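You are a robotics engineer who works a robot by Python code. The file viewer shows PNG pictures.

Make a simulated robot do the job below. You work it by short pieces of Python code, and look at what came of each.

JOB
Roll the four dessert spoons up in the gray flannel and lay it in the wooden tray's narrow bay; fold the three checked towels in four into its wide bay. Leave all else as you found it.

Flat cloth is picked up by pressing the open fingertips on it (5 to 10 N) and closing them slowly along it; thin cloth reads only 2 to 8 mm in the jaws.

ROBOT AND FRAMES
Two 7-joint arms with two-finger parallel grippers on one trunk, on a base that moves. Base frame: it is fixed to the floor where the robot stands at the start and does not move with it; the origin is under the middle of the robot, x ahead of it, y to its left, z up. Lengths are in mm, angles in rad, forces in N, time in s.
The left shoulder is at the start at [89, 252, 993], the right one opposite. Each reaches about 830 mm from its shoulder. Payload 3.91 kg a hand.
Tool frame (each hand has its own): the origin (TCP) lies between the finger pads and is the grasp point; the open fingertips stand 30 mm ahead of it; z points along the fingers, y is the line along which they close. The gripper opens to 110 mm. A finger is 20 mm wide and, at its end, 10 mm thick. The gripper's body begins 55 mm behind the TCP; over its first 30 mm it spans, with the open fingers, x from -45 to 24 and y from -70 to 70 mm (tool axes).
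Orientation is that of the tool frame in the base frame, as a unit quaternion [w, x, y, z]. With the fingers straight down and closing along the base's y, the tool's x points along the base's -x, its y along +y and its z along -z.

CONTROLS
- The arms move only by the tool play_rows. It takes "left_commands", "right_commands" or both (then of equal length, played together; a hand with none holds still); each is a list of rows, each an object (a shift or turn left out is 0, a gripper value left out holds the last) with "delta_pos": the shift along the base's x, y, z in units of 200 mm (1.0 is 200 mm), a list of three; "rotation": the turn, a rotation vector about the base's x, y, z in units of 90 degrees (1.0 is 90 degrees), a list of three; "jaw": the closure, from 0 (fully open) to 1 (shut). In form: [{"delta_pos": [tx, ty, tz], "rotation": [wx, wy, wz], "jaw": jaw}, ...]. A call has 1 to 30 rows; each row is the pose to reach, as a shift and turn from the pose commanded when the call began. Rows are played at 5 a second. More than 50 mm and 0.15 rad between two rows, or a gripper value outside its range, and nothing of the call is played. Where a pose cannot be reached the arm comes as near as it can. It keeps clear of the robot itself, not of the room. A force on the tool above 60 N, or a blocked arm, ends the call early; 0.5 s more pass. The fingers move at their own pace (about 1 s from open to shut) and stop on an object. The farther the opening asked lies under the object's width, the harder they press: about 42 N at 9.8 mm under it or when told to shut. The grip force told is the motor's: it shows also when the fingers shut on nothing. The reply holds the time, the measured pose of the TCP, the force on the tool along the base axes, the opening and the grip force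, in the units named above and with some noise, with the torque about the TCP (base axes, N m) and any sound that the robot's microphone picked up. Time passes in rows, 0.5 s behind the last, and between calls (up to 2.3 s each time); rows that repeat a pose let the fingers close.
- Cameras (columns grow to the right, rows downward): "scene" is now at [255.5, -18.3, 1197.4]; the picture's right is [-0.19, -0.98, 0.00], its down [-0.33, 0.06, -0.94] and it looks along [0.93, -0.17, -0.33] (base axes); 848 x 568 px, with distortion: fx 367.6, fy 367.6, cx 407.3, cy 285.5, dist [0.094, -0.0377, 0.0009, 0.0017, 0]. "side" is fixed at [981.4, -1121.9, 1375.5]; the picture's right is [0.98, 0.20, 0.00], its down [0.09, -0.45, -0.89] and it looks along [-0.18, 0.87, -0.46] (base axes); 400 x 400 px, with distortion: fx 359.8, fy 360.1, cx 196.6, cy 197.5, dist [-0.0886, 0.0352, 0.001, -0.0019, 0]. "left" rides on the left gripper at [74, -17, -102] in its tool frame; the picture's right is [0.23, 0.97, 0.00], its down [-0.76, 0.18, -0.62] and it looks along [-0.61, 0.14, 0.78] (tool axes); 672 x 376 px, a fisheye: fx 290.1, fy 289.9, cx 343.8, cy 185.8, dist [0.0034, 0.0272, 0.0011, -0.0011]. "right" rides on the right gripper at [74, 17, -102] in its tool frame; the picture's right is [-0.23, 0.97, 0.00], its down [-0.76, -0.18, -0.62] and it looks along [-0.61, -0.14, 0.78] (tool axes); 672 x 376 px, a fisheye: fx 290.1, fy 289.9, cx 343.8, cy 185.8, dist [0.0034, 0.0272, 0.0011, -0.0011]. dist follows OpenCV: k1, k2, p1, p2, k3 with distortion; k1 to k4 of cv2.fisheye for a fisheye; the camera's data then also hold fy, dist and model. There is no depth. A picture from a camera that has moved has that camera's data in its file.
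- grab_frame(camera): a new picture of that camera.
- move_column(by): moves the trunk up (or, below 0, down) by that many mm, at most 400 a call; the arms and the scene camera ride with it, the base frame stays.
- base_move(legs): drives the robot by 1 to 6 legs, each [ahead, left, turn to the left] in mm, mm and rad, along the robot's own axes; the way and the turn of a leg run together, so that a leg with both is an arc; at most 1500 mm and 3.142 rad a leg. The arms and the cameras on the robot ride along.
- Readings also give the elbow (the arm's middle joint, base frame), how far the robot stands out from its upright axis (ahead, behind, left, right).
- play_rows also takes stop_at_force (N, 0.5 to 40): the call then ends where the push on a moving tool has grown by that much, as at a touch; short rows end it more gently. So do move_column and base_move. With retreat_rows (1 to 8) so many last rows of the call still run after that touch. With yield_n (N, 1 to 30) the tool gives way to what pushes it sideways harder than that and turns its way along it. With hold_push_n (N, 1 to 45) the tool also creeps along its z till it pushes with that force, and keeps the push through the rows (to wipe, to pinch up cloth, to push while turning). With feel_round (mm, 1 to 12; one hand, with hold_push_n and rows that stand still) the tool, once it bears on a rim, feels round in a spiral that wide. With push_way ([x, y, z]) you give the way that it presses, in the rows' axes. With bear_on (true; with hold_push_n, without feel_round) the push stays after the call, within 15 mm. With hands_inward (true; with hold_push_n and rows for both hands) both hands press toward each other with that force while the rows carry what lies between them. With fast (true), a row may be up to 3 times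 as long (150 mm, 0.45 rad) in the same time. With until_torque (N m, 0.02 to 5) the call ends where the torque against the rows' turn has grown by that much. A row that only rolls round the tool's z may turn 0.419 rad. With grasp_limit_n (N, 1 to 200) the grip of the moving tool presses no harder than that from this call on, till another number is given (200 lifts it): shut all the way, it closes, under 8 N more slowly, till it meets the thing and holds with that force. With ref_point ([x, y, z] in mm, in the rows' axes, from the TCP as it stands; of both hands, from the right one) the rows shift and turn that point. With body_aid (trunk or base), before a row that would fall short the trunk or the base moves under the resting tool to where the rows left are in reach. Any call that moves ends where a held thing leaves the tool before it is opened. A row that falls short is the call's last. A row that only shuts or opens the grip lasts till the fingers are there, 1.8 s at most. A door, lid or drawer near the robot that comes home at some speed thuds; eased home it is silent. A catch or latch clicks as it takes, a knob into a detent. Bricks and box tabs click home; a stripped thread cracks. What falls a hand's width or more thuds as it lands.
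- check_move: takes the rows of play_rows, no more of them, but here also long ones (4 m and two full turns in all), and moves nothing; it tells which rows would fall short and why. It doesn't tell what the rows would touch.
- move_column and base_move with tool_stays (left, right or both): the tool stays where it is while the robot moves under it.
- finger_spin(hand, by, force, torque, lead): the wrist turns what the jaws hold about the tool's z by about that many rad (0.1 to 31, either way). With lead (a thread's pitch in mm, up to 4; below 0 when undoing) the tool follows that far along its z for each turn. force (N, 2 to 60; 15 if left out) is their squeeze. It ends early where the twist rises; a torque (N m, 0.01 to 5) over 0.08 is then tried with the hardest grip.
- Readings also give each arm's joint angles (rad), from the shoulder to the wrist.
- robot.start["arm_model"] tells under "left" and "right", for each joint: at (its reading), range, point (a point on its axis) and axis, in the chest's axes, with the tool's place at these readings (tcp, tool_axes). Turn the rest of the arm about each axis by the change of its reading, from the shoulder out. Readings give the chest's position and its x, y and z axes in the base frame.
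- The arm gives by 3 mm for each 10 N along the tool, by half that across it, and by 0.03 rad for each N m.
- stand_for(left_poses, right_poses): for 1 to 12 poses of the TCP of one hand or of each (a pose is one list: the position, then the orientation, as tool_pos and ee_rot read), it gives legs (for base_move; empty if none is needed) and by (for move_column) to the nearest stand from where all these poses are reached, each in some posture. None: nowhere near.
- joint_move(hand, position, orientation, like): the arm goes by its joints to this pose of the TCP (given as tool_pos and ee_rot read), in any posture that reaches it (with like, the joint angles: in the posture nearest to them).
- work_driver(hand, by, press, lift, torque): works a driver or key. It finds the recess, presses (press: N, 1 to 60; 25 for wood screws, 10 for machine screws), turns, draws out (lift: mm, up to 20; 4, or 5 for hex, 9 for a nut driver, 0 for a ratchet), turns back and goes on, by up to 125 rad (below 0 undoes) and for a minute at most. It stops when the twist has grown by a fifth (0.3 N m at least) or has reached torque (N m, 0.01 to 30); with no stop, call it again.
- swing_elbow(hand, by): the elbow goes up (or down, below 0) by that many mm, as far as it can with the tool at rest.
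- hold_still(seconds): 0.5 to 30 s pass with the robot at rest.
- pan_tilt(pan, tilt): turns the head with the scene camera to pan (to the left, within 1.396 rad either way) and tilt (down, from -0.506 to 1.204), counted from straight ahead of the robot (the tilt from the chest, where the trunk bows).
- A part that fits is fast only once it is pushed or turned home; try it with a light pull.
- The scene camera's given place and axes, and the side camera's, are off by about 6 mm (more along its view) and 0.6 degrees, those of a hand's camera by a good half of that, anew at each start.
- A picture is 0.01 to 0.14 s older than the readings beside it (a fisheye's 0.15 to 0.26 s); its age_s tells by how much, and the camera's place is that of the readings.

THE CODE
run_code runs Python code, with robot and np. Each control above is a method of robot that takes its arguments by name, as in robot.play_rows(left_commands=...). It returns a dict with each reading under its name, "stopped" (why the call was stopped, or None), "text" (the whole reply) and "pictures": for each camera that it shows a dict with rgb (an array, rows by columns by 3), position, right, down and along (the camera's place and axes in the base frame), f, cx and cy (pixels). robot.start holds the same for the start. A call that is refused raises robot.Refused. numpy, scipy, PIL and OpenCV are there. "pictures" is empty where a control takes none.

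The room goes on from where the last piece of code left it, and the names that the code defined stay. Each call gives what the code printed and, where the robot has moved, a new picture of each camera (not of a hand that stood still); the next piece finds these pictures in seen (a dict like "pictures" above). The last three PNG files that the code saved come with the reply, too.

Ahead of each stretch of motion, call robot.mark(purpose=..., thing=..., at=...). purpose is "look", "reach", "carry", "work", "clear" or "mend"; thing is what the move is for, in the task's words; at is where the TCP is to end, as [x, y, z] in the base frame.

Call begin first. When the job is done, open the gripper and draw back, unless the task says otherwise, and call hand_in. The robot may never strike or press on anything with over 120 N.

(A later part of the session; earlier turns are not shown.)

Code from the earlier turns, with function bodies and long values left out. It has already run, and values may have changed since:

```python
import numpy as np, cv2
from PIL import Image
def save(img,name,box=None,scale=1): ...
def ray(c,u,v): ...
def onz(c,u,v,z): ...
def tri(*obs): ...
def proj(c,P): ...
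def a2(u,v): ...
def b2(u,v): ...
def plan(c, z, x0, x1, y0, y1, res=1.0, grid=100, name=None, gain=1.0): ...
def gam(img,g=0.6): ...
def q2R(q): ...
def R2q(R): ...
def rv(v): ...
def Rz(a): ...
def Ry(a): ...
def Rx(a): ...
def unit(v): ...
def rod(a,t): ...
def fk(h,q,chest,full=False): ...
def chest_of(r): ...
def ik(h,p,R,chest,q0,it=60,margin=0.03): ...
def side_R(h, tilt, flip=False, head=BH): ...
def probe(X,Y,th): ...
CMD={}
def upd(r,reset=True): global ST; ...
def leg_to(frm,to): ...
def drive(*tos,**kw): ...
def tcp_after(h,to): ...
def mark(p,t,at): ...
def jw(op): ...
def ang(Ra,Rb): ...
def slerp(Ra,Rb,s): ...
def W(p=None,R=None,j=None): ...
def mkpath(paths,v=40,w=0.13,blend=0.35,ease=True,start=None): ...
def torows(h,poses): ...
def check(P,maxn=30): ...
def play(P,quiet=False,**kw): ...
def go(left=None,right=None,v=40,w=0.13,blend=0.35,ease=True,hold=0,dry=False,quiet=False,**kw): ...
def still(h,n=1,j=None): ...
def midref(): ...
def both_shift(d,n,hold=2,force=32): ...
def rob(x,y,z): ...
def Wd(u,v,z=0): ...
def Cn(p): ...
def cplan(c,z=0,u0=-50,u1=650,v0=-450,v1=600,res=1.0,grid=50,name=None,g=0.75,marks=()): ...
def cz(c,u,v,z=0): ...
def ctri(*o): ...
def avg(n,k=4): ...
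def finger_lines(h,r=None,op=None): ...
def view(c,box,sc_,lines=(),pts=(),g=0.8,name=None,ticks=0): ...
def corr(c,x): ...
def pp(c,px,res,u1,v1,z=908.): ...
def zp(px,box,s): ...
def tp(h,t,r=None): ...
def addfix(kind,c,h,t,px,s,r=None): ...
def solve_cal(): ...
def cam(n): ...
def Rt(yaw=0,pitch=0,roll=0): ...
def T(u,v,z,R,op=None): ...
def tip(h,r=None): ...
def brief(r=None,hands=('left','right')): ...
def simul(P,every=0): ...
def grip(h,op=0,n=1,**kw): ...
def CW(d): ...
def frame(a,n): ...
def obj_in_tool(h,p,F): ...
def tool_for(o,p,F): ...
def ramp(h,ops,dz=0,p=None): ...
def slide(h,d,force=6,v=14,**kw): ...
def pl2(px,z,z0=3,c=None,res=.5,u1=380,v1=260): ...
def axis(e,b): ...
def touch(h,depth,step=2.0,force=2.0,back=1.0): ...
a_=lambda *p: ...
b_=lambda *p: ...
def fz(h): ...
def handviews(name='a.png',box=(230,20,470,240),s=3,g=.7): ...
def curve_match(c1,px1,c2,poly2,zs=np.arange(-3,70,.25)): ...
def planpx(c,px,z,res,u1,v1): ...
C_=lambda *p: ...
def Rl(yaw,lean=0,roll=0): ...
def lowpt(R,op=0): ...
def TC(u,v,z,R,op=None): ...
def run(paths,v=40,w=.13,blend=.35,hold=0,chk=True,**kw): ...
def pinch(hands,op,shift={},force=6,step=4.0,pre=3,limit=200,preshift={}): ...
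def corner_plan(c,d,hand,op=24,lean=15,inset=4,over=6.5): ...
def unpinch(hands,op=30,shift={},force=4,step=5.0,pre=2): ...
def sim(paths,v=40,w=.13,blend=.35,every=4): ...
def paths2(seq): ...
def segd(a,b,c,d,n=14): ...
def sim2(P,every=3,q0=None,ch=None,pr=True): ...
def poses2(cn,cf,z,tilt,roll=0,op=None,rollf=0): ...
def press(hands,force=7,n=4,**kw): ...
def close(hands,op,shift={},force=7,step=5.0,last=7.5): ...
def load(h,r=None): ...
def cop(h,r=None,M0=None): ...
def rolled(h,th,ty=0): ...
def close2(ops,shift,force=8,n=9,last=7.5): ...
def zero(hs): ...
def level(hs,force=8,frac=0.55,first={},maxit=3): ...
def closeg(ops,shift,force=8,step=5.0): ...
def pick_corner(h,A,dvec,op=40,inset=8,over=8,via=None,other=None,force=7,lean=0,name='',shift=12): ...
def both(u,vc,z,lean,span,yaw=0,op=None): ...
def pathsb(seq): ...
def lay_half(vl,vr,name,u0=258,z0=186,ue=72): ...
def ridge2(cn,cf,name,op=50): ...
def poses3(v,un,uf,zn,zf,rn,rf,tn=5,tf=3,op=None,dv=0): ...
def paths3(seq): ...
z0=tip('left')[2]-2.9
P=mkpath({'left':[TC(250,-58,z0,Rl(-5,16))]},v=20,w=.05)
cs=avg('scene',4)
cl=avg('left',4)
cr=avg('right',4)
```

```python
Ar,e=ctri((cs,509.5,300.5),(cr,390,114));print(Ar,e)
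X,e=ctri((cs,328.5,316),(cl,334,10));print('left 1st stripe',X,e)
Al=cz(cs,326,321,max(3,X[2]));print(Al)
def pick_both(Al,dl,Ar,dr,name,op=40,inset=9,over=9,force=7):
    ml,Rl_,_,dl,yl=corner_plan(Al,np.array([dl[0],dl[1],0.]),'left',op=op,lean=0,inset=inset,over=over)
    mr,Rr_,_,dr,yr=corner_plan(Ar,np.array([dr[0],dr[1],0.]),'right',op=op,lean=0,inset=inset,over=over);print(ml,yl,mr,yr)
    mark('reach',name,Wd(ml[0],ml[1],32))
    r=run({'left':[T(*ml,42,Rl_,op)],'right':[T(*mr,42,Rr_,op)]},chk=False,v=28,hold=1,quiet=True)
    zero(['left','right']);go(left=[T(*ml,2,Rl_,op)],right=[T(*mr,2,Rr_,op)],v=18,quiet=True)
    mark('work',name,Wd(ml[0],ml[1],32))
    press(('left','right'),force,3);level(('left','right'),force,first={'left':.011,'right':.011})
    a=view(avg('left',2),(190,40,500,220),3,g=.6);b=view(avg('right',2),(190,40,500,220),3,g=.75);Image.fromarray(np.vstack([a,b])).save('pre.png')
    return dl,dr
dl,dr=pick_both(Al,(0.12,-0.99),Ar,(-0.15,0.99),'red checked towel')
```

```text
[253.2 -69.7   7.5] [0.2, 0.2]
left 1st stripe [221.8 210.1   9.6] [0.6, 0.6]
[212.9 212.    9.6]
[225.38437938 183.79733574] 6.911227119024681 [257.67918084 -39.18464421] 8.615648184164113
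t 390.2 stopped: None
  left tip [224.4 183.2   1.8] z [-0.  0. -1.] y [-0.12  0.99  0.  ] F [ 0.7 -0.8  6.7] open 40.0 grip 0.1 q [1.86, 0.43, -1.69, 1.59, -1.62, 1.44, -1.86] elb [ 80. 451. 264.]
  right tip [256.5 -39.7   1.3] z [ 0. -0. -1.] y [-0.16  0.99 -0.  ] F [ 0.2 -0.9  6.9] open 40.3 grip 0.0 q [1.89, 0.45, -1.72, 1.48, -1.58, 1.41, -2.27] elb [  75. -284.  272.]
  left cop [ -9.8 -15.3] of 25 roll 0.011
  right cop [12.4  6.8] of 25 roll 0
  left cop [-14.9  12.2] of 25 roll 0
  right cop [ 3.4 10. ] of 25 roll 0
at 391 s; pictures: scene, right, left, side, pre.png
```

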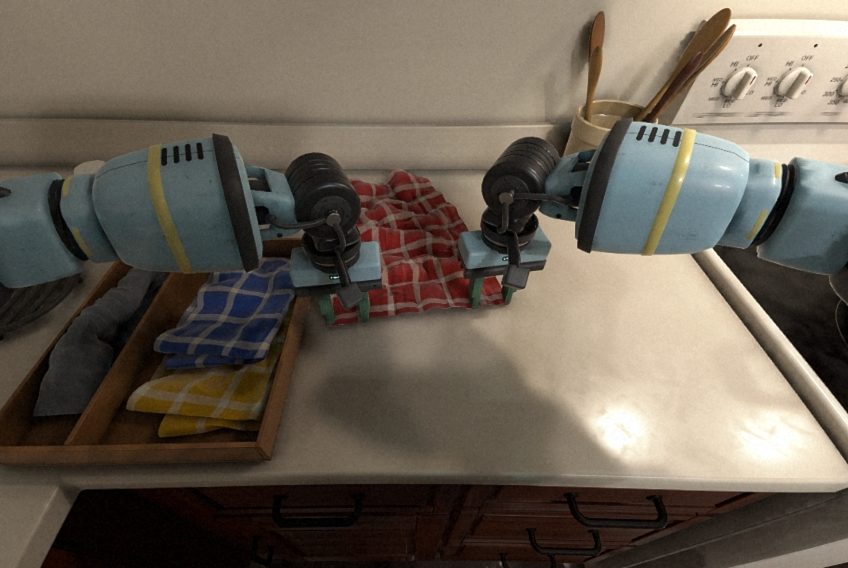

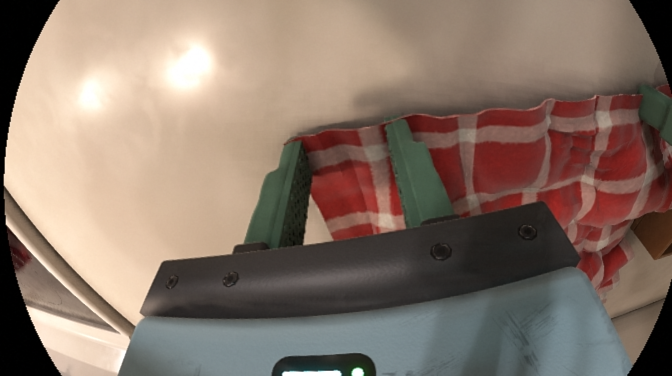

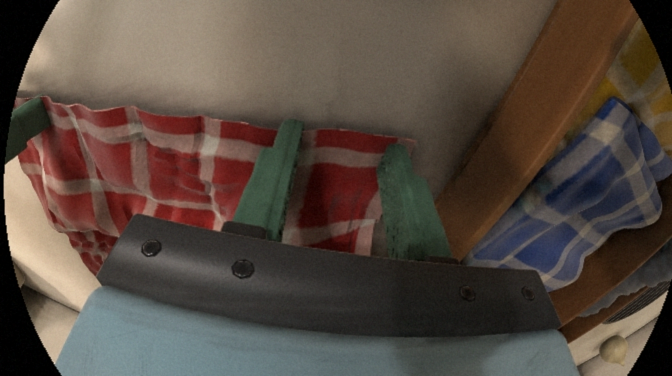

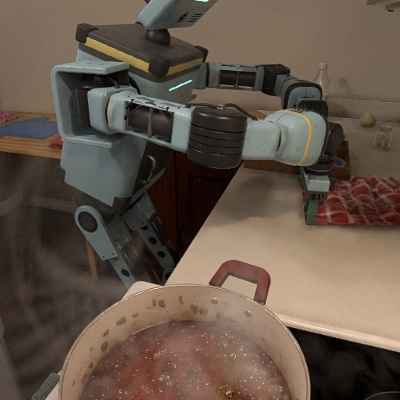

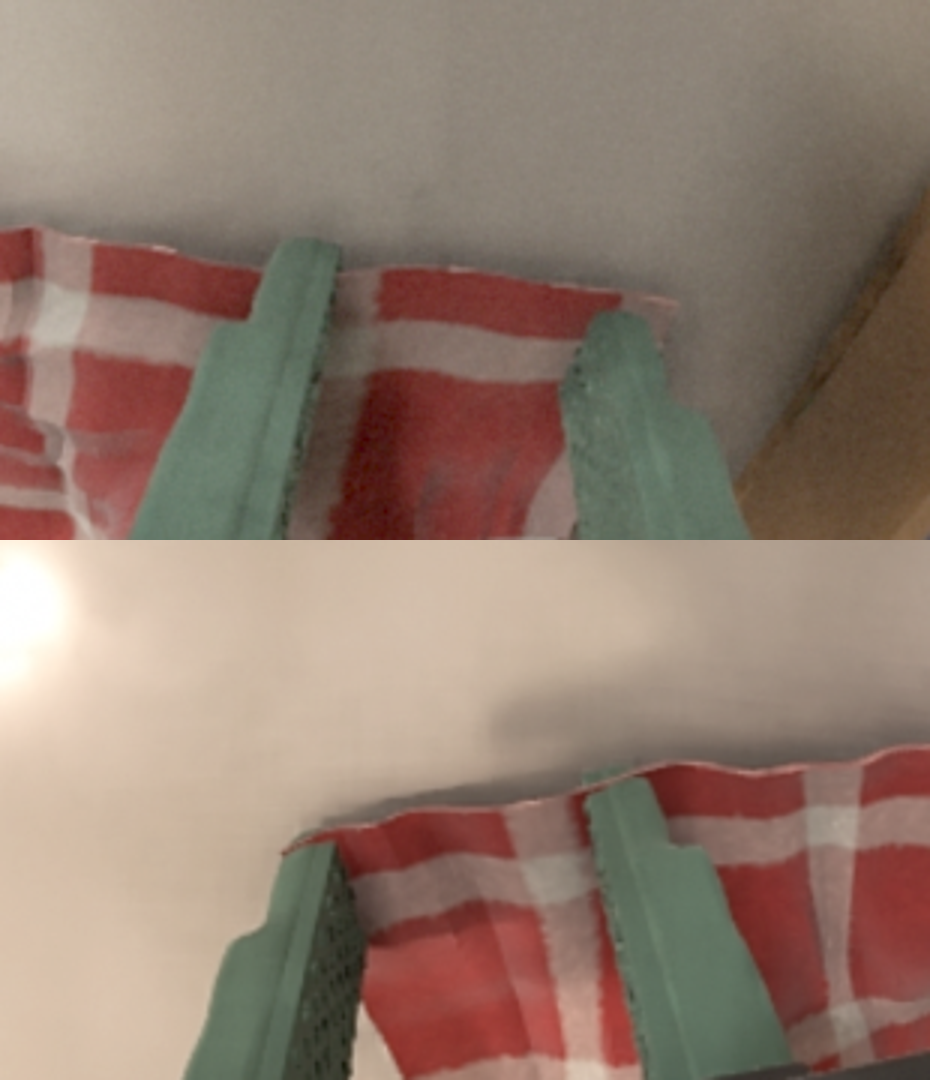

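```python
r=closeg({'left':40,'right':40},{'left':[dl[0]*16,dl[1]*16,0],'right':[dr[0]*16,dr[1]*16,0]},force=7,step=3.99)
a,b=tip('left'),tip('right');sp=np.linalg.norm((a-b)[:2]);print(sp)
if min(r['left_opening'],r['right_opening'])>0.8:
    mark('work','red checked towel',Wd(346,132,360))
    r=run(pathsb([(250,66,40,5,sp+1,4),(292,42,160,38,sp+3),(375,32,352,75,sp+3)]),v=32,w=.12,chk=False,hold=1)
    cd=avg('side',6);view(cd,(250,60,400,260),4.5,name='d.png',ticks=20,g=.7);
```

```text
t 393.3 stopped: None
  left tip [227.2 168.    1.9] z [-0.01 -0.01 -1.  ] y [-0.12  0.99 -0.01] F [0.1 1.  7.1] open 3.1 grip 9.8 q [1.86, 0.39, -1.68, 1.56, -1.62, 1.44, -1.85] elb [ 83. 438. 262.]
  right tip [254.4 -24.5   1.3] z [ 0. -0. -1.] y [-0.16  0.99 -0.  ] F [ 0.4 -2.1  6. ] open 2.3 grip 42.0 q [1.89, 0.42, -1.72, 1.47, -1.58, 1.41, -2.24] elb [  80. -272.  270.]
194.41216525721842
t 396.6 stopped: None
  left tip [374.6 130.  350.6] z [ 0.97  0.   -0.26] y [-0.  1.  0.] F [ 1.5 -0.4 -2.1] open 2.9 grip 9.1 q [2.3, 0.34, -1.67, 1.71, -2.52, 1.35, -1.61] elb [ 67. 423. 403.]
  right tip [374.6 -65.7 350.6] z [ 0.97  0.   -0.26] y [-0.  1. -0.] F [ 1.9 -1.2  0. ] open 2.3 grip 42.2 q [2.26, 0.65, -1.63, 1.87, -2.53, 1.25, -1.74] elb [  30. -343.  378.]
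at 397 s; pictures: scene, right, left, side, d.png
```

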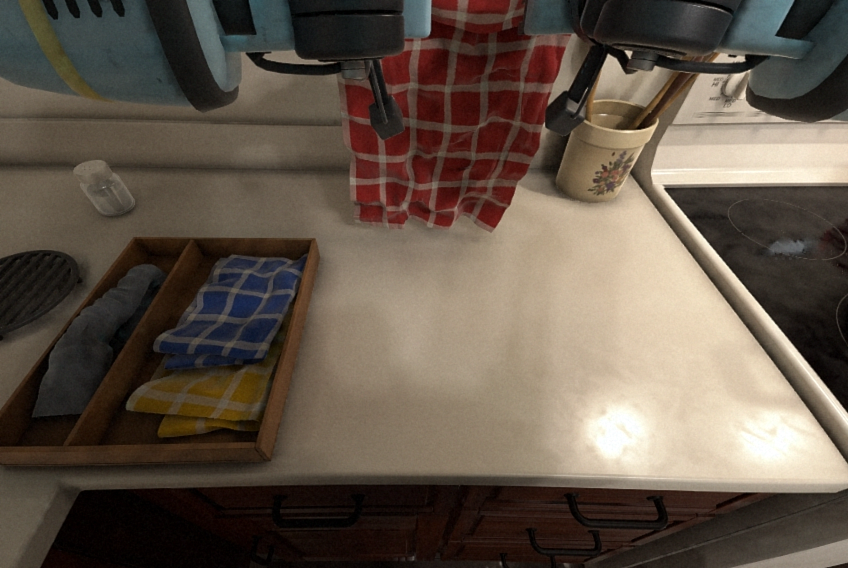

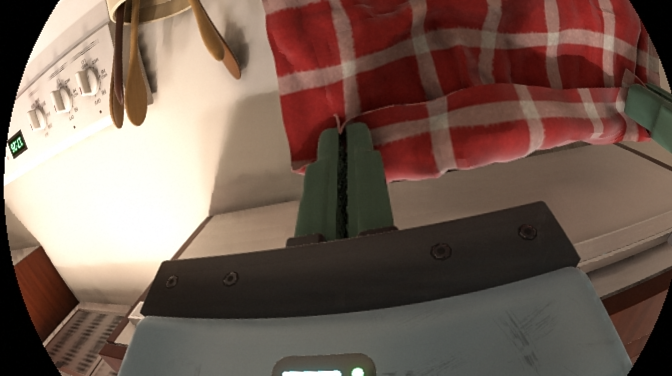

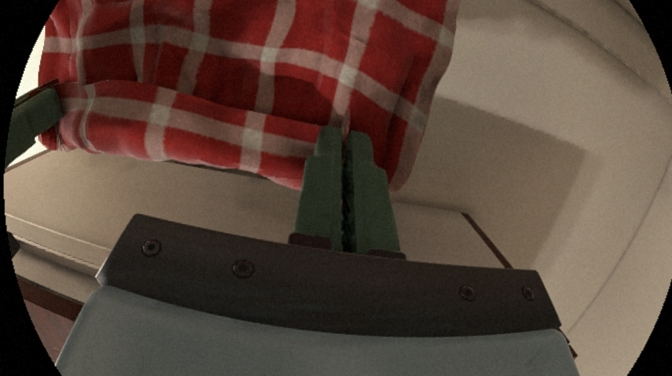

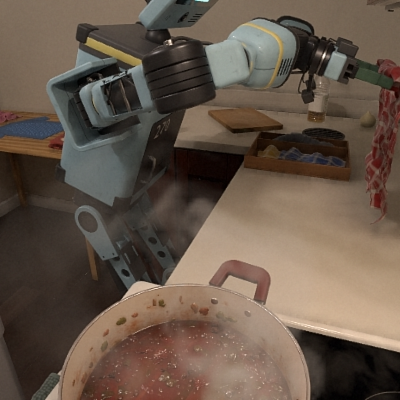

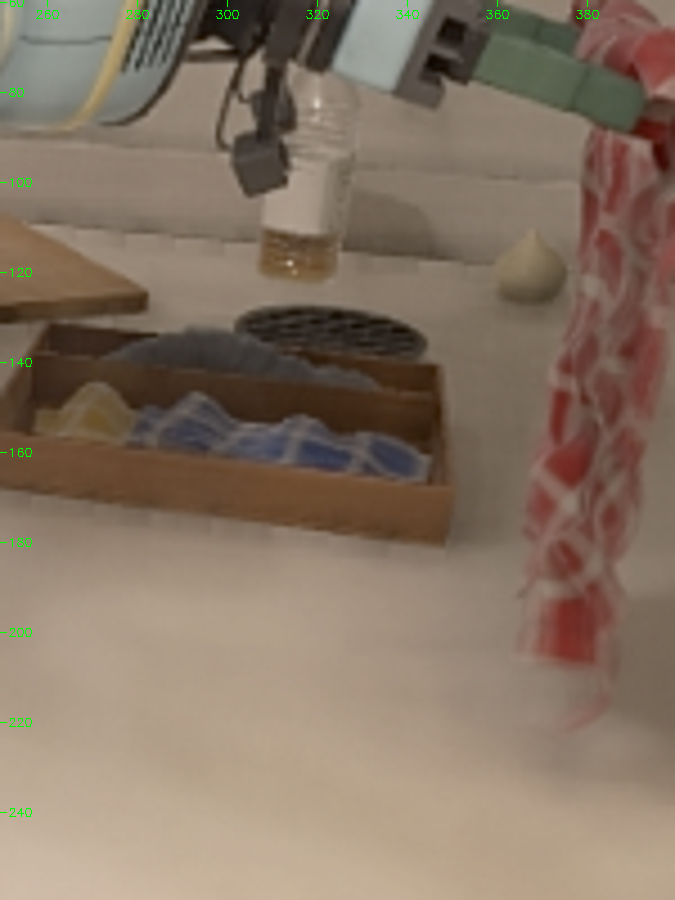

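```python
sp=198
mark('work','red checked towel',Wd(36,129,33))
r=run(pathsb([(366,30,326,72,sp),(328,30,302,62,sp),(148,30,114,20,sp),(38,30,10,0,sp),(36,30,3,0,sp)]),v=28,w=.11,chk=False,hold=0)
cs=avg('scene',2);cplan(cs,0,-20,480,-200,260,0.7,name='p0.png')
r=unpinch(('left','right'),42,{'left':[0,25,0],'right':[0,-25,0]},force=4,step=6.1,pre=1)
mark('reach','red checked towel, middle line',Wd(215,205,110))
r=run({'left':[T(40,156,40,Rl(5,0),42),T(212,205,80,Rl(85),40)],'right':[T(40,-96,40,Rl(-5,0),42),T(215,-140,80,Rl(-85),40)]},chk=False,w=.148)
cs=avg('scene',4);cplan(cs,5,-20,480,-200,260,0.55,name='p.png');cd=avg('side',6);view(cd,(215,160,385,260),6,name='d.png',ticks=20);
```

```text
t 400.9 stopped: None
  left tip [ 34.8 128.4   2.4] z [ 0.  0. -1.] y [0. 1. 0.] F [ 1.5 -0.5  2.9] open 2.9 grip 9.2 q [1.84, 0.37, -1.71, 2.18, -1.73, 1.48, -1.31] elb [ 85. 431. 256.]
  right tip [ 35.9 -68.5   2.2] z [ 0.  0. -1.] y [0. 1. 0.] F [ 0.3 -0.8  3.1] open 2.3 grip 42.4 q [1.9, 0.76, -1.79, 2.38, -1.76, 1.42, -1.51] elb [  25. -373.  273.]
t 403.1 stopped: None
  left tip [ 35.  153.2   2.2] z [ 0. -0. -1.] y [ 0.  1. -0.] F [ 0.  -1.7  3.7] open 41.8 grip 0.0 q [1.84, 0.45, -1.72, 2.24, -1.74, 1.47, -1.34] elb [ 76. 457. 257.]
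  right tip [ 35.1 -93.1   2.1] z [-0.  0. -1.] y [0. 1. 0.] F [0.1 0.8 3.7] open 41.6 grip 0.0 q [1.9, 0.85, -1.8, 2.4, -1.76, 1.42, -1.58] elb [   3. -397.  274.]
t 406.0 stopped: None
  left tip [212.2 206.   78.9] z [-0. -0. -1.] y [-1.    0.09  0.  ] F [ 0.4 -0.9 -0.1] open 41.8 grip 0.0 q [1.95, 0.52, -1.57, 1.7, -1.54, 1.58, -0.48] elb [ 68. 479. 294.]
  right tip [ 215.3 -140.8   79.7] z [-0.  0. -1.] y [ 1.    0.09 -0.  ] F [-0.5 -0.3  0.8] open 41.6 grip 0.1 q [2.01, 0.78, -1.66, 1.77, -1.51, 1.54, -0.68] elb [  18. -379.  308.]
at 406 s; pictures: scene, right, left, side, p0.png, p.png, d.png
```

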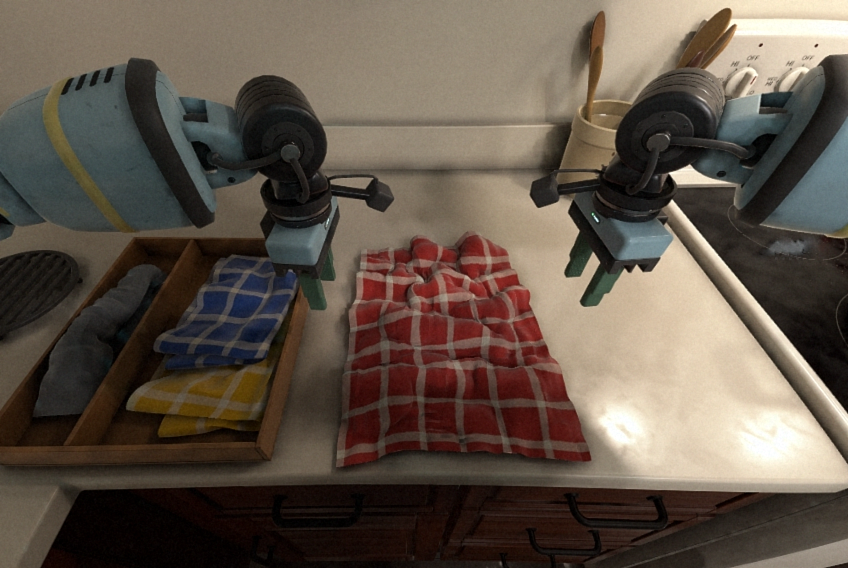

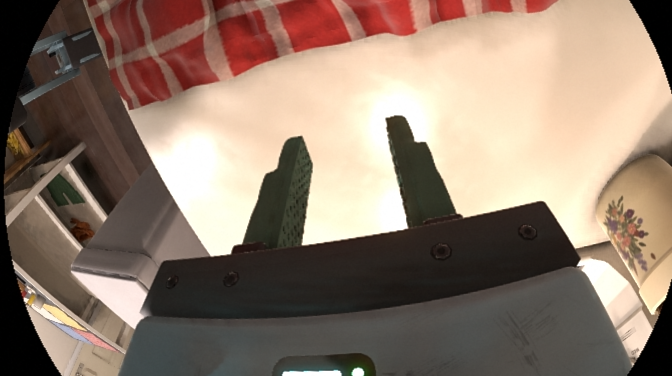

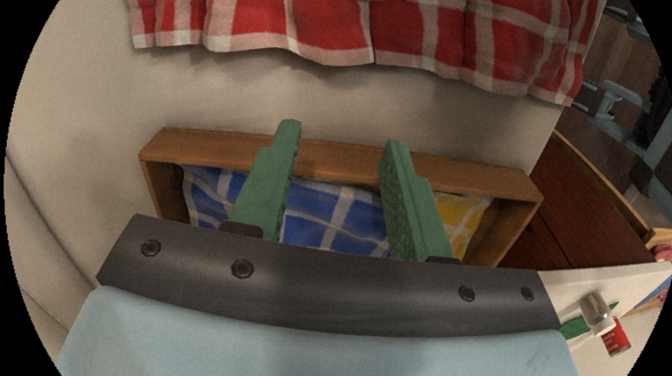

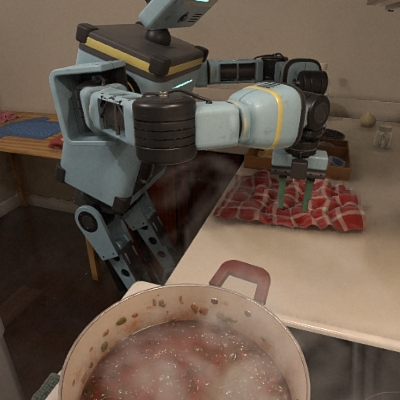

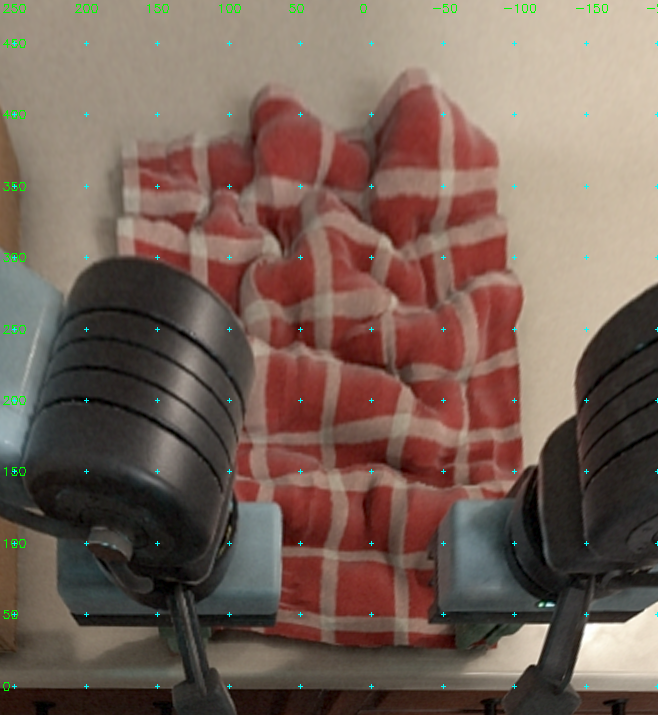

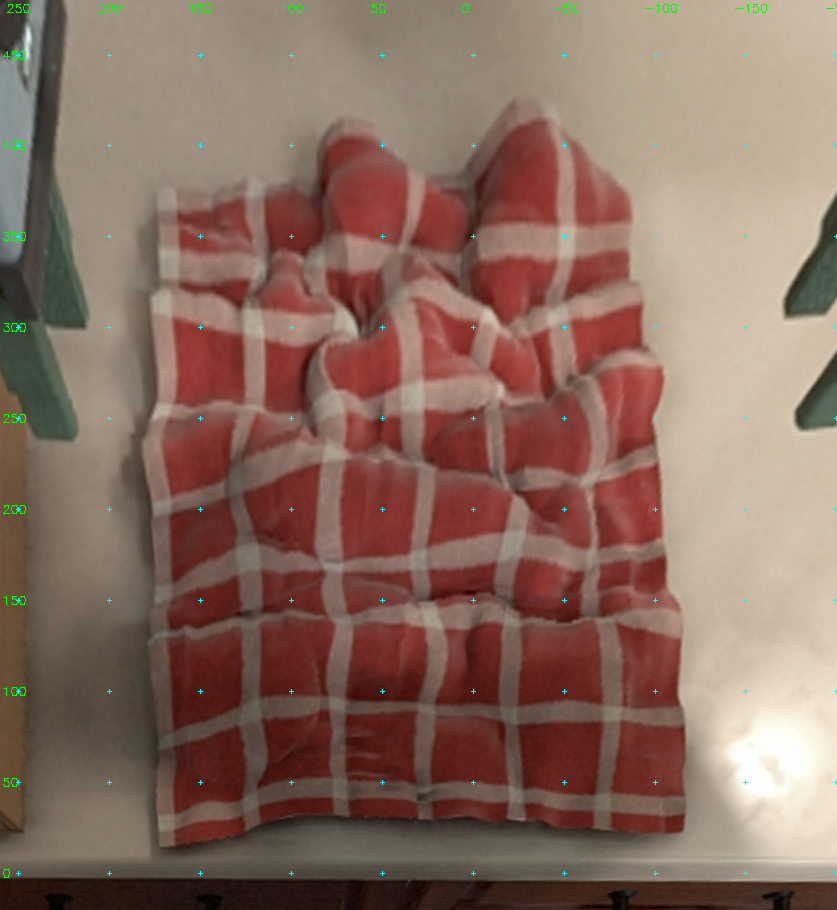

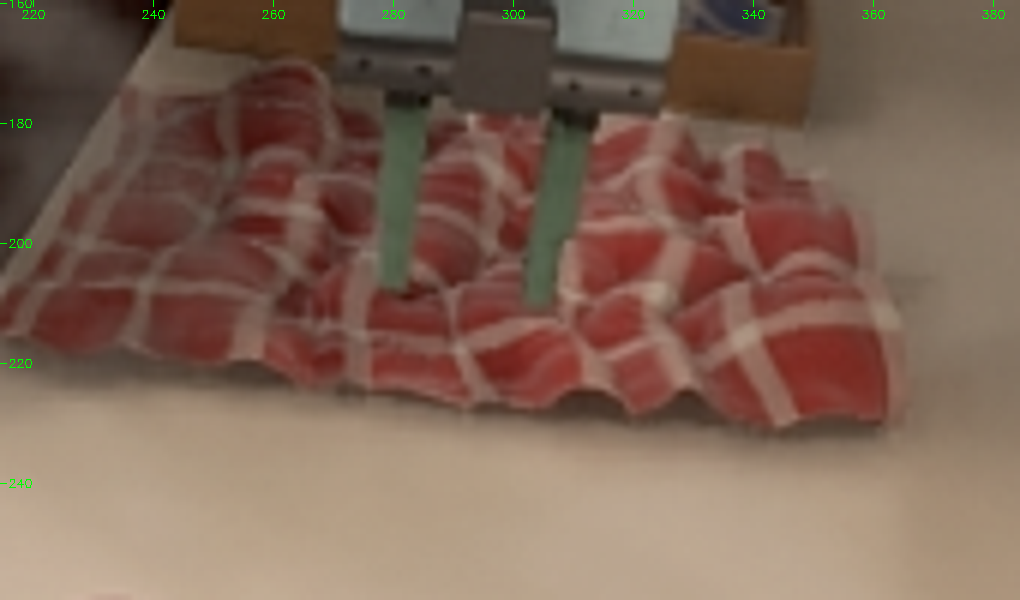

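```python
def spread(cl_,cr_,op,dop,du,dv,name,via=None,force=6):
    mark('work',name+', smooth it',Wd(cl_[0],cl_[1],32))
    L=(via['left'] if via else [])+[T(*cl_,50,Rl(90),op)];R_=(via['right'] if via else [])+[T(*cr_,50,Rl(-90),op)]
    r=run({'left':L,'right':R_},chk=False,v=36,hold=1,quiet=True)
    if r is None: return
    zero(['left','right']);go(left=[T(*cl_,2,Rl(90),op)],right=[T(*cr_,2,Rl(-90),op)],v=20,quiet=True)
    press(('left','right'),force,2);level(('left','right'),force,first={'left':.007,'right':.007},frac=.6,maxit=2)
    n=6;P={}
    for h,s in (('left',1),('right',-1)):
        p,R=CMD[h];P[h]=[(p+CW([du*i/n,s*dv*i/n,0]),R,jw(op+dop*i/n)) for i in range(1,n+1)]
    return play(P,hold_push_n=force,push_way=[0,0,-1])
r=spread((318,150),(318,-68),68,32,16,17,'red checked towel')
a,b=tip('left'),tip('right')
mark('work','red checked towel, smooth it',Wd(130,152,80))
r=run({'left':[T(a[0],a[1],45,Rl(90),98),T(128,152,52,Rl(90),70)],'right':[T(b[0],b[1],45,Rl(-90),98),T(135,-92,52,Rl(-90),70)]},chk=False,hold=1,quiet=True)
cs=avg('scene',4);cplan(cs,5,-20,480,-200,260,0.55,name='p.png')
```

```text
t 409.6 stopped: None
  left tip [318.7 150.    1.2] z [ 0.  0. -1.] y [-1. -0. -0.] F [ 0.6 -0.3  7. ] open 67.5 grip 0.1 q [1.82, 0.16, -1.62, 1.01, -1.62, 1.47, -0.71] elb [ 97. 361. 254.]
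  right tip [318.6 -68.9   1. ] z [ 0.  0. -1.] y [1. 0. 0.] F [ 0.1 -0.4  4.9] open 67.7 grip 0.2 q [1.87, 0.38, -1.7, 1.16, -1.56, 1.42, -0.79] elb [  83. -262.  266.]
  left cop [-3.5 -8.4] of 39 roll 0
  right cop [-29.9  11.4] of 39 roll 0
t 411.2 stopped: None
  left tip [333.3 166.3   1.4] z [ 0. -0. -1.] y [-1. -0. -0.] F [-0.4 -1.9  5.8] open 99.5 grip 0.0 q [1.82, 0.16, -1.61, 0.94, -1.61, 1.47, -0.78] elb [ 97. 362. 252.]
  right tip [334.  -84.9   0.9] z [ 0.  0. -1.] y [1. 0. 0.] F [-1.5  1.   5.8] open 99.5 grip 0.1 q [1.86, 0.38, -1.69, 1.08, -1.55, 1.42, -0.87] elb [  83. -259.  265.]
at 414 s; pictures: scene, right, left, side, p.png
```

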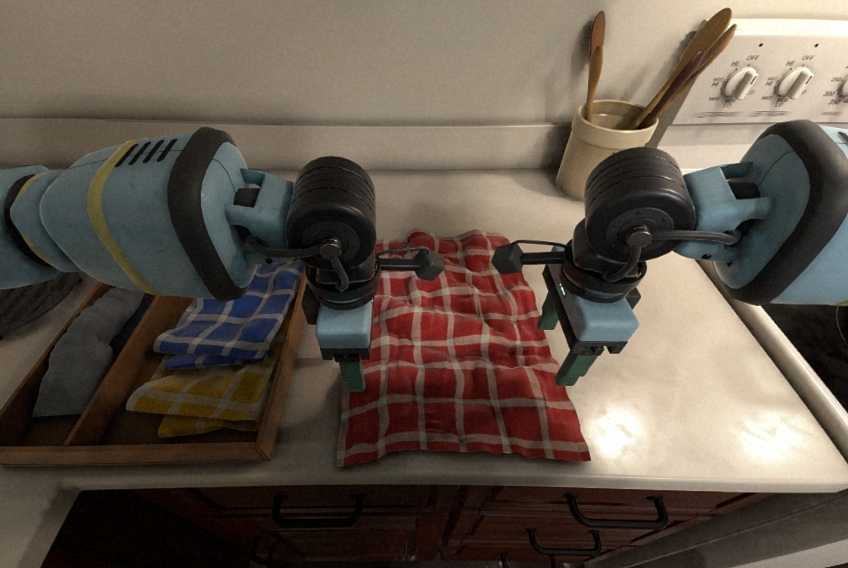

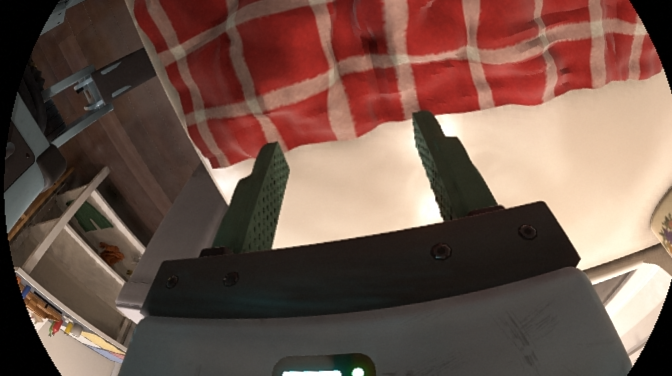

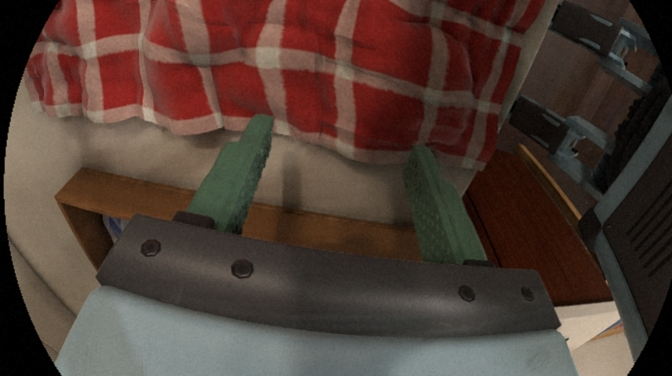

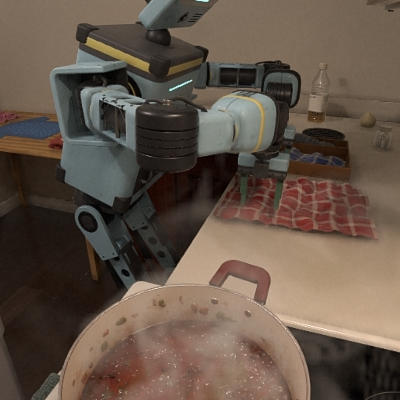

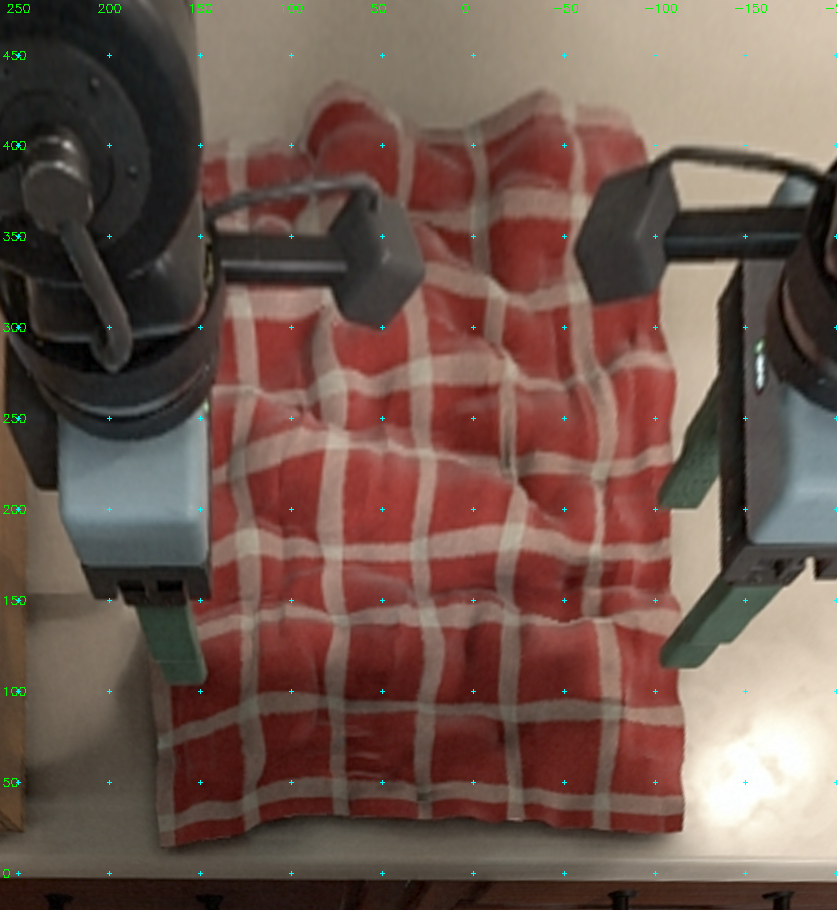

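```python
zero(['left','right']);go(left=[T(122,152,2,Rl(90),74)],right=[T(135,-92,2,Rl(-90),74)],v=20,quiet=True)
press(('left','right'),6,2);level(('left','right'),6,first={'left':.007,'right':.007},frac=.6,maxit=2)
P={};n=4
for h,s in (('left',1),('right',-1)):
    p,R=CMD[h];P[h]=[(p+CW([3*i/n,s*5*i/n,0]),R,jw(74+22*i/n)) for i in range(1,n+1)]
play(P,hold_push_n=6,push_way=[0,0,-1])
a,b=tip('left'),tip('right')
mark('reach','red checked towel, middle line',Wd(218,152,75))
r=run({'left':[T(a[0],a[1],40,Rl(90),92),T(218,152,45,Rl(90),40)],'right':[T(b[0],b[1],40,Rl(-90),92),T(222,-88,45,Rl(-90),40)]},chk=False,v=30,hold=1,quiet=True)
cs=avg('scene',4);cplan(cs,5,-20,480,-200,260,0.55,name='p.png')
cl=avg('left',3);cr=avg('right',3)
a=cplan(cl,6,0,420,90,200,0.5,g=.6,grid=20);b=cplan(cr,6,0,420,-140,-30,0.5,g=.75,grid=20);Image.fromarray(np.hstack([a,b])).save('l.png')
```

```text
t 415.8 stopped: None
  left tip [123.2 152.8   2. ] z [-0.  0. -1.] y [-1. -0.  0.] F [-0.1 -0.4  5. ] open 73.3 grip 0.0 q [1.82, 0.45, -1.66, 1.95, -1.7, 1.48, -0.06] elb [ 77. 456. 252.]
  right tip [136.3 -92.2   1.9] z [ 0.  0. -1.] y [ 1. -0.  0.] F [-0.6  0.6  5.2] open 71.8 grip 0.0 q [1.88, 0.77, -1.73, 2.05, -1.68, 1.42, -0.28] elb [  23. -375.  271.]
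  left cop [-14.7 -42.3] of 42 roll 0.007
  right cop [-17.3  24. ] of 41 roll 0
  left cop [-13.8   0.4] of 42 roll 0
  right cop [-2.9 24.7] of 41 roll -0.012
  left cop [-19.8  -1.5] of 42 roll 0
  right cop [  2.7 -16.4] of 41 roll 0
t 418.9 stopped: None
  left tip [125.2 157.5   1.9] z [ 0. -0. -1.] y [-1. -0. -0.] F [ 0.5 -2.3  5.1] open 95.6 grip 0.0 q [1.82, 0.46, -1.66, 1.95, -1.7, 1.48, -0.06] elb [ 76. 461. 252.]
  right tip [138.1 -96.7   1.6] z [ 0. -0. -1.] y [ 1.   -0.01  0.  ] F [-1.1  0.6  7.2] open 95.8 grip 0.0 q [1.88, 0.78, -1.73, 2.05, -1.68, 1.42, -0.29] elb [  20. -377.  270.]
at 421 s; pictures: scene, right, left, side, p.png, l.png
```

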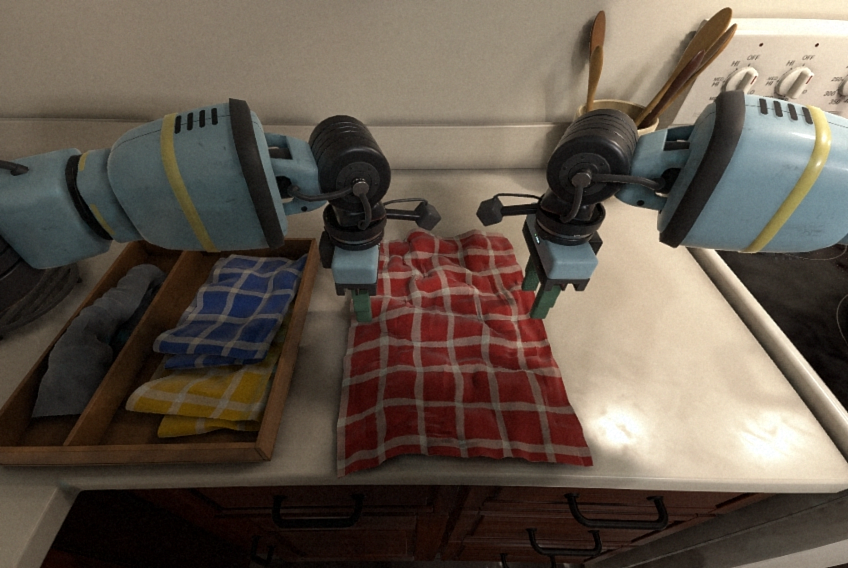

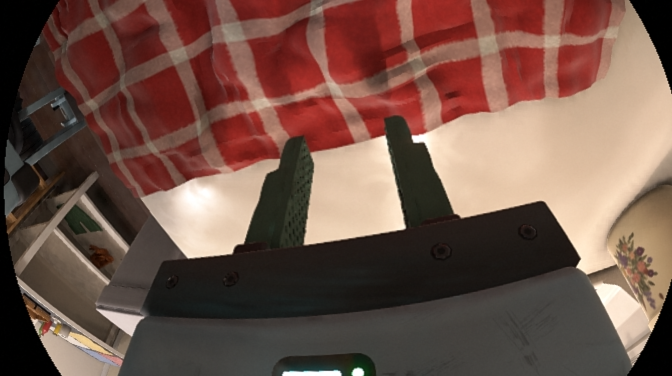

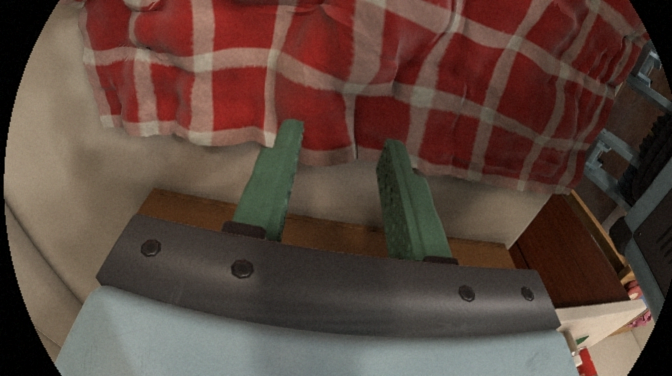

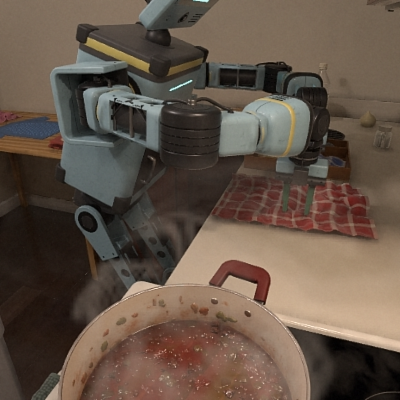

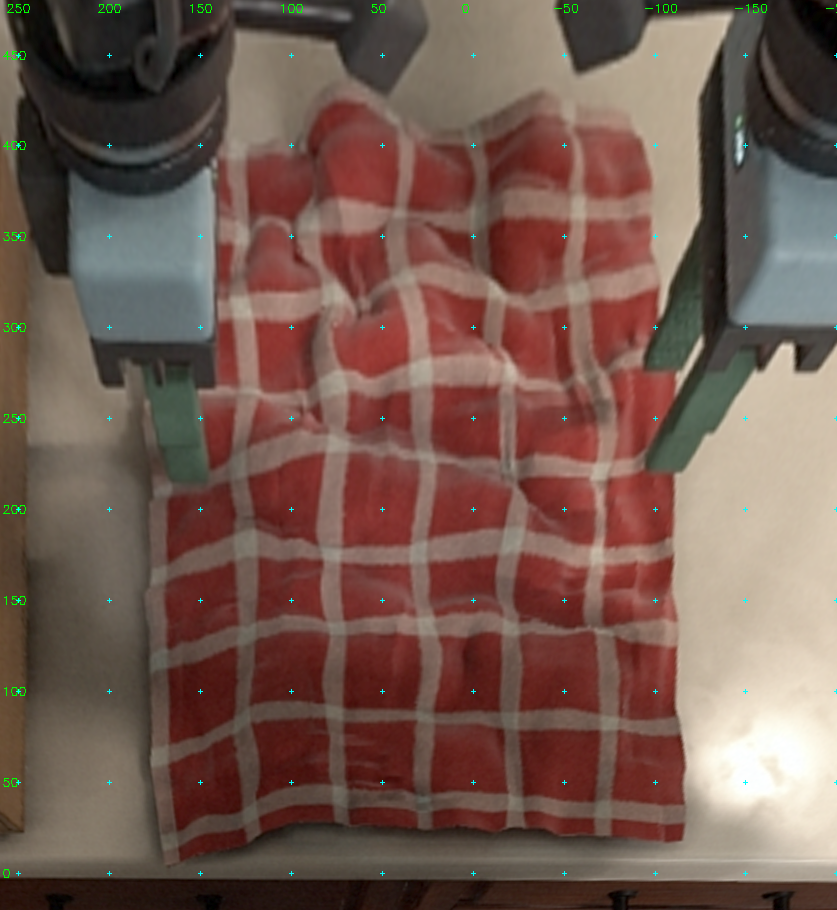

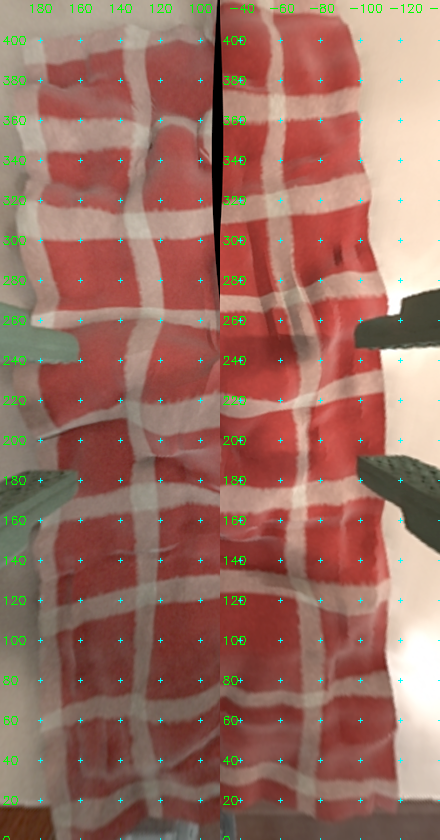

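```python
zero(['left','right'])
mark('work','red checked towel',Wd(209,152,32))
go(left=[T(209,152,25,Rl(90),40),T(209,152,2,Rl(90),40)],right=[T(220,-86,25,Rl(-90),40),T(220,-86,2,Rl(-90),40)],v=18,quiet=True)
press(('left','right'),7,3);ok=level(('left','right'),7,first={'left':.01,'right':.01})
r=closeg({'left':40,'right':40},{'left':[12,2,0],'right':[12,-2,0]},force=7,step=3.99)
if min(r['left_opening'],r['right_opening'])>0.8:
    a,b=tip('left'),tip('right');print(np.linalg.norm(a-b))
    mark('work','red checked towel',Wd(255,152,262))
    r=run({'left':[T(a[0],a[1]+1,30,Rl(90)),T(262,153,228,Rt(90,14))],'right':[T(b[0],b[1]-1,30,Rl(-90)),T(262,-95,228,Rt(-90,14))]},chk=False,v=30,hold=1)
cd=avg('side',4);view(cd,(240,110,400,260),5,name='d.png',ticks=20);
```

```text
t 422.7 stopped: None
  left tip [209.2 152.2   1.6] z [ 0.    0.01 -1.  ] y [-1.  0. -0.] F [ 0.7 -0.3  7.1] open 40.0 grip 0.1 q [1.82, 0.37, -1.63, 1.61, -1.67, 1.49, -0.32] elb [ 85. 431. 251.]
  right tip [220.4 -87.    1.4] z [ 0.  0. -1.] y [1.   0.01 0.  ] F [-0.4 -1.2  7.9] open 40.1 grip 0.1 q [1.88, 0.64, -1.7, 1.7, -1.62, 1.42, -0.51] elb [  47. -340.  268.]
  left cop [-0.3  1.2] of 25 roll 0
  right cop [-10.5  -5. ] of 25 roll 0
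t 425.3 stopped: None
  left tip [220.5 154.    1.5] z [ 0.01  0.01 -1.  ] y [-1.    0.01 -0.01] F [-1.4 -0.7  8.4] open 2.7 grip 5.8 q [1.82, 0.36, -1.62, 1.57, -1.67, 1.49, -0.36] elb [ 85. 428. 250.]
  right tip [231.1 -88.9   1.6] z [ 0.  0. -1.] y [1. 0. 0.] F [-1.5 -1.2  6.9] open 2.3 grip 41.6 q [1.87, 0.62, -1.7, 1.65, -1.62, 1.42, -0.54] elb [  50. -335.  267.]
243.13119914975948
t 427.6 stopped: None
  left tip [263.3 153.3 227.1] z [ 0.24 -0.   -0.97] y [-0.97 -0.   -0.24] F [ 0.3 -1.  -1.1] open 2.5 grip 5.9 q [2.16, 0.34, -1.44, 1.51, -1.58, 1.71, -0.4] elb [ 79. 422. 366.]
  right tip [263.3 -94.9 227.6] z [ 0.24 -0.   -0.97] y [0.97 0.   0.24] F [-0.  -0.8  0.3] open 2.3 grip 42.0 q [2.22, 0.64, -1.52, 1.66, -1.52, 1.65, -0.55] elb [  36. -339.  370.]
at 428 s; pictures: scene, right, left, side, d.png
```

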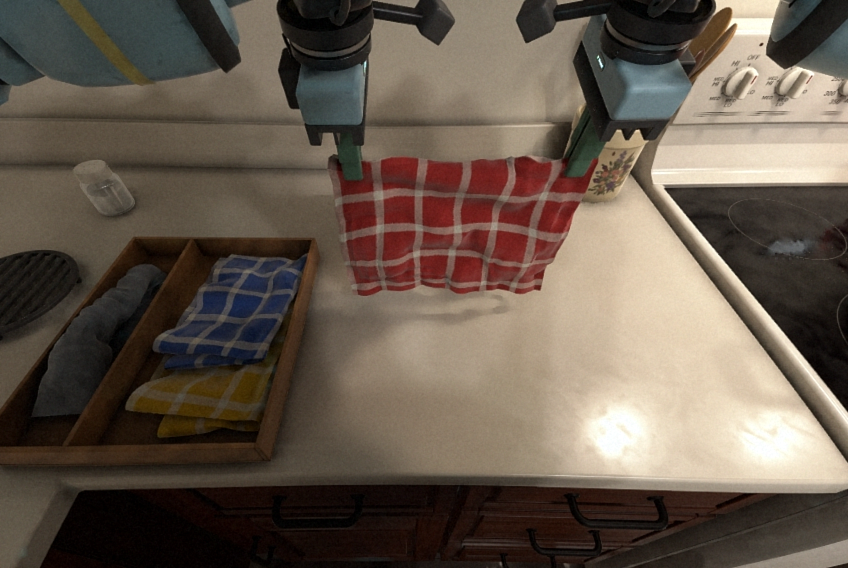

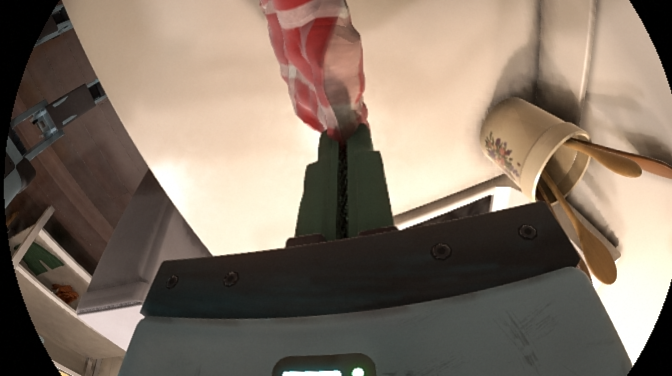

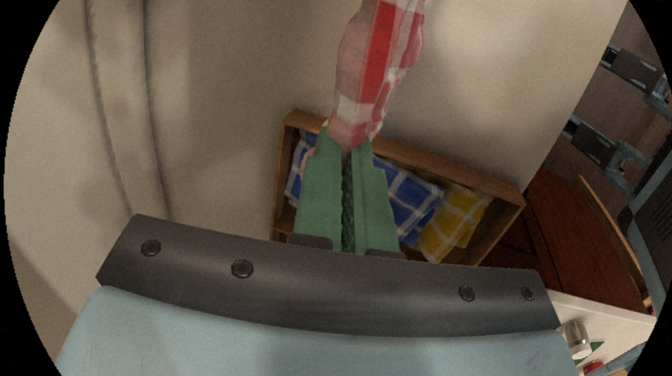

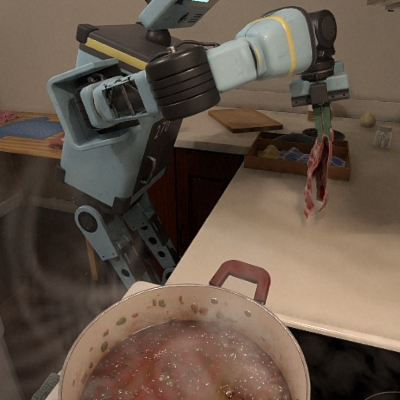

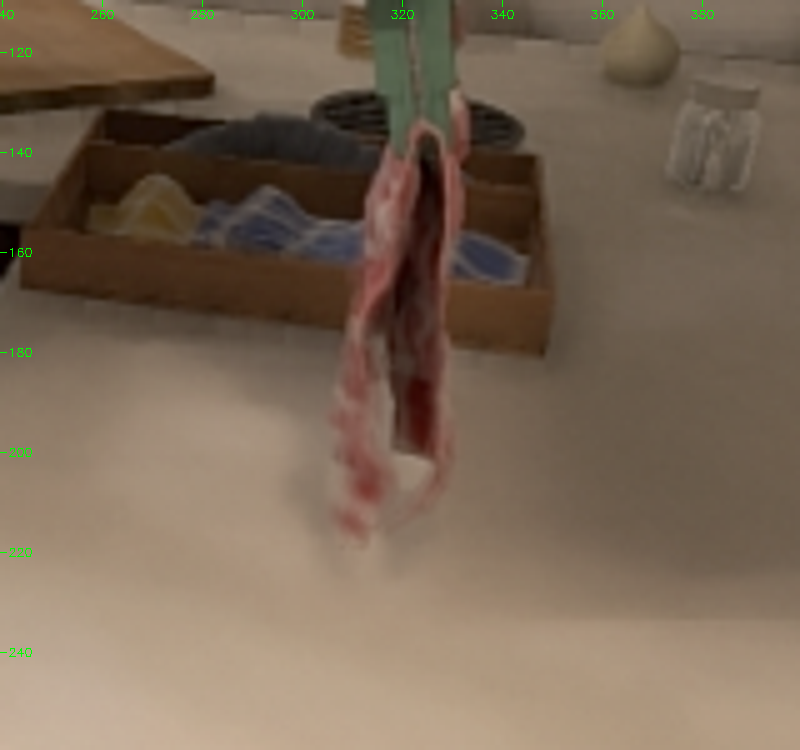

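```python
r=lay_half(153,-96,'red checked towel')
mark('reach','red checked towel, cross middle line',Wd(250,150,120))
r=run({'left':[T(45,153,40,Rl(92),24),T(130,165,85,Rl(120),40),T(250,150,90,Rl(165),50)],'right':[T(45,-96,40,Rl(-88),24),T(62,-120,70,Rl(-60),40),T(78,-130,70,Rl(-15),50)]},v=40,w=.148,chk=False)
cs=avg('scene',4);cd=avg('side',6)
cplan(cs,5,-20,380,-200,260,0.5,name='p.png');view(cd,(200,150,360,260),6,name='d.png',ticks=20);
```

```text
t 431.1 stopped: None
  left tip [ 72.8 153.8   7.4] z [-0.01 -0.   -1.  ] y [-1.   -0.    0.01] F [ 0.5 -1.   0.8] open 2.7 grip 6.7 q [1.81, 0.47, -1.65, 2.13, -1.71, 1.51, 0.1] elb [ 74. 461. 250.]
  right tip [ 72.5 -96.2   8.2] z [ 0.  0. -1.] y [1. 0. 0.] F [-0.4 -0.1  1.8] open 2.3 grip 42.3 q [1.89, 0.85, -1.74, 2.29, -1.72, 1.44, -0.12] elb [   5. -394.  272.]
t 432.9 stopped: None
  left tip [ 42.  153.4   2.5] z [ 0. -0. -1.] y [-1. -0. -0.] F [ 1.8 -0.8  5.1] open 22.0 grip 0.4 q [1.79, 0.46, -1.66, 2.22, -1.75, 1.52, 0.2] elb [ 74. 460. 243.]
  right tip [ 42.4 -96.2   2.3] z [ 0.01  0.   -1.  ] y [1.   0.   0.01] F [-0.2 -0.8  5.7] open 22.3 grip 0.0 q [1.86, 0.87, -1.75, 2.39, -1.77, 1.44, -0.04] elb [   1. -399.  266.]
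t 435.7 stopped: None
  left tip [251.  150.   88.8] z [-0. -0. -1.] y [-0.25 -0.97  0.  ] F [ 0.3 -0.7 -0.2] open 50.8 grip 0.0 q [1.94, 0.31, -1.53, 1.43, -1.55, 1.62, 0.86] elb [ 91. 413. 293.]
  right tip [  79.4 -130.    69.3] z [ 0. -0. -1.] y [0.26 0.97 0.  ] F [-0.7 -0.4  0.8] open 49.1 grip 0.1 q [1.98, 0.96, -1.64, 2.3, -1.55, 1.54, -1.55] elb [ -23. -421.  298.]
at 436 s; pictures: scene, right, left, side, p.png, d.png
```

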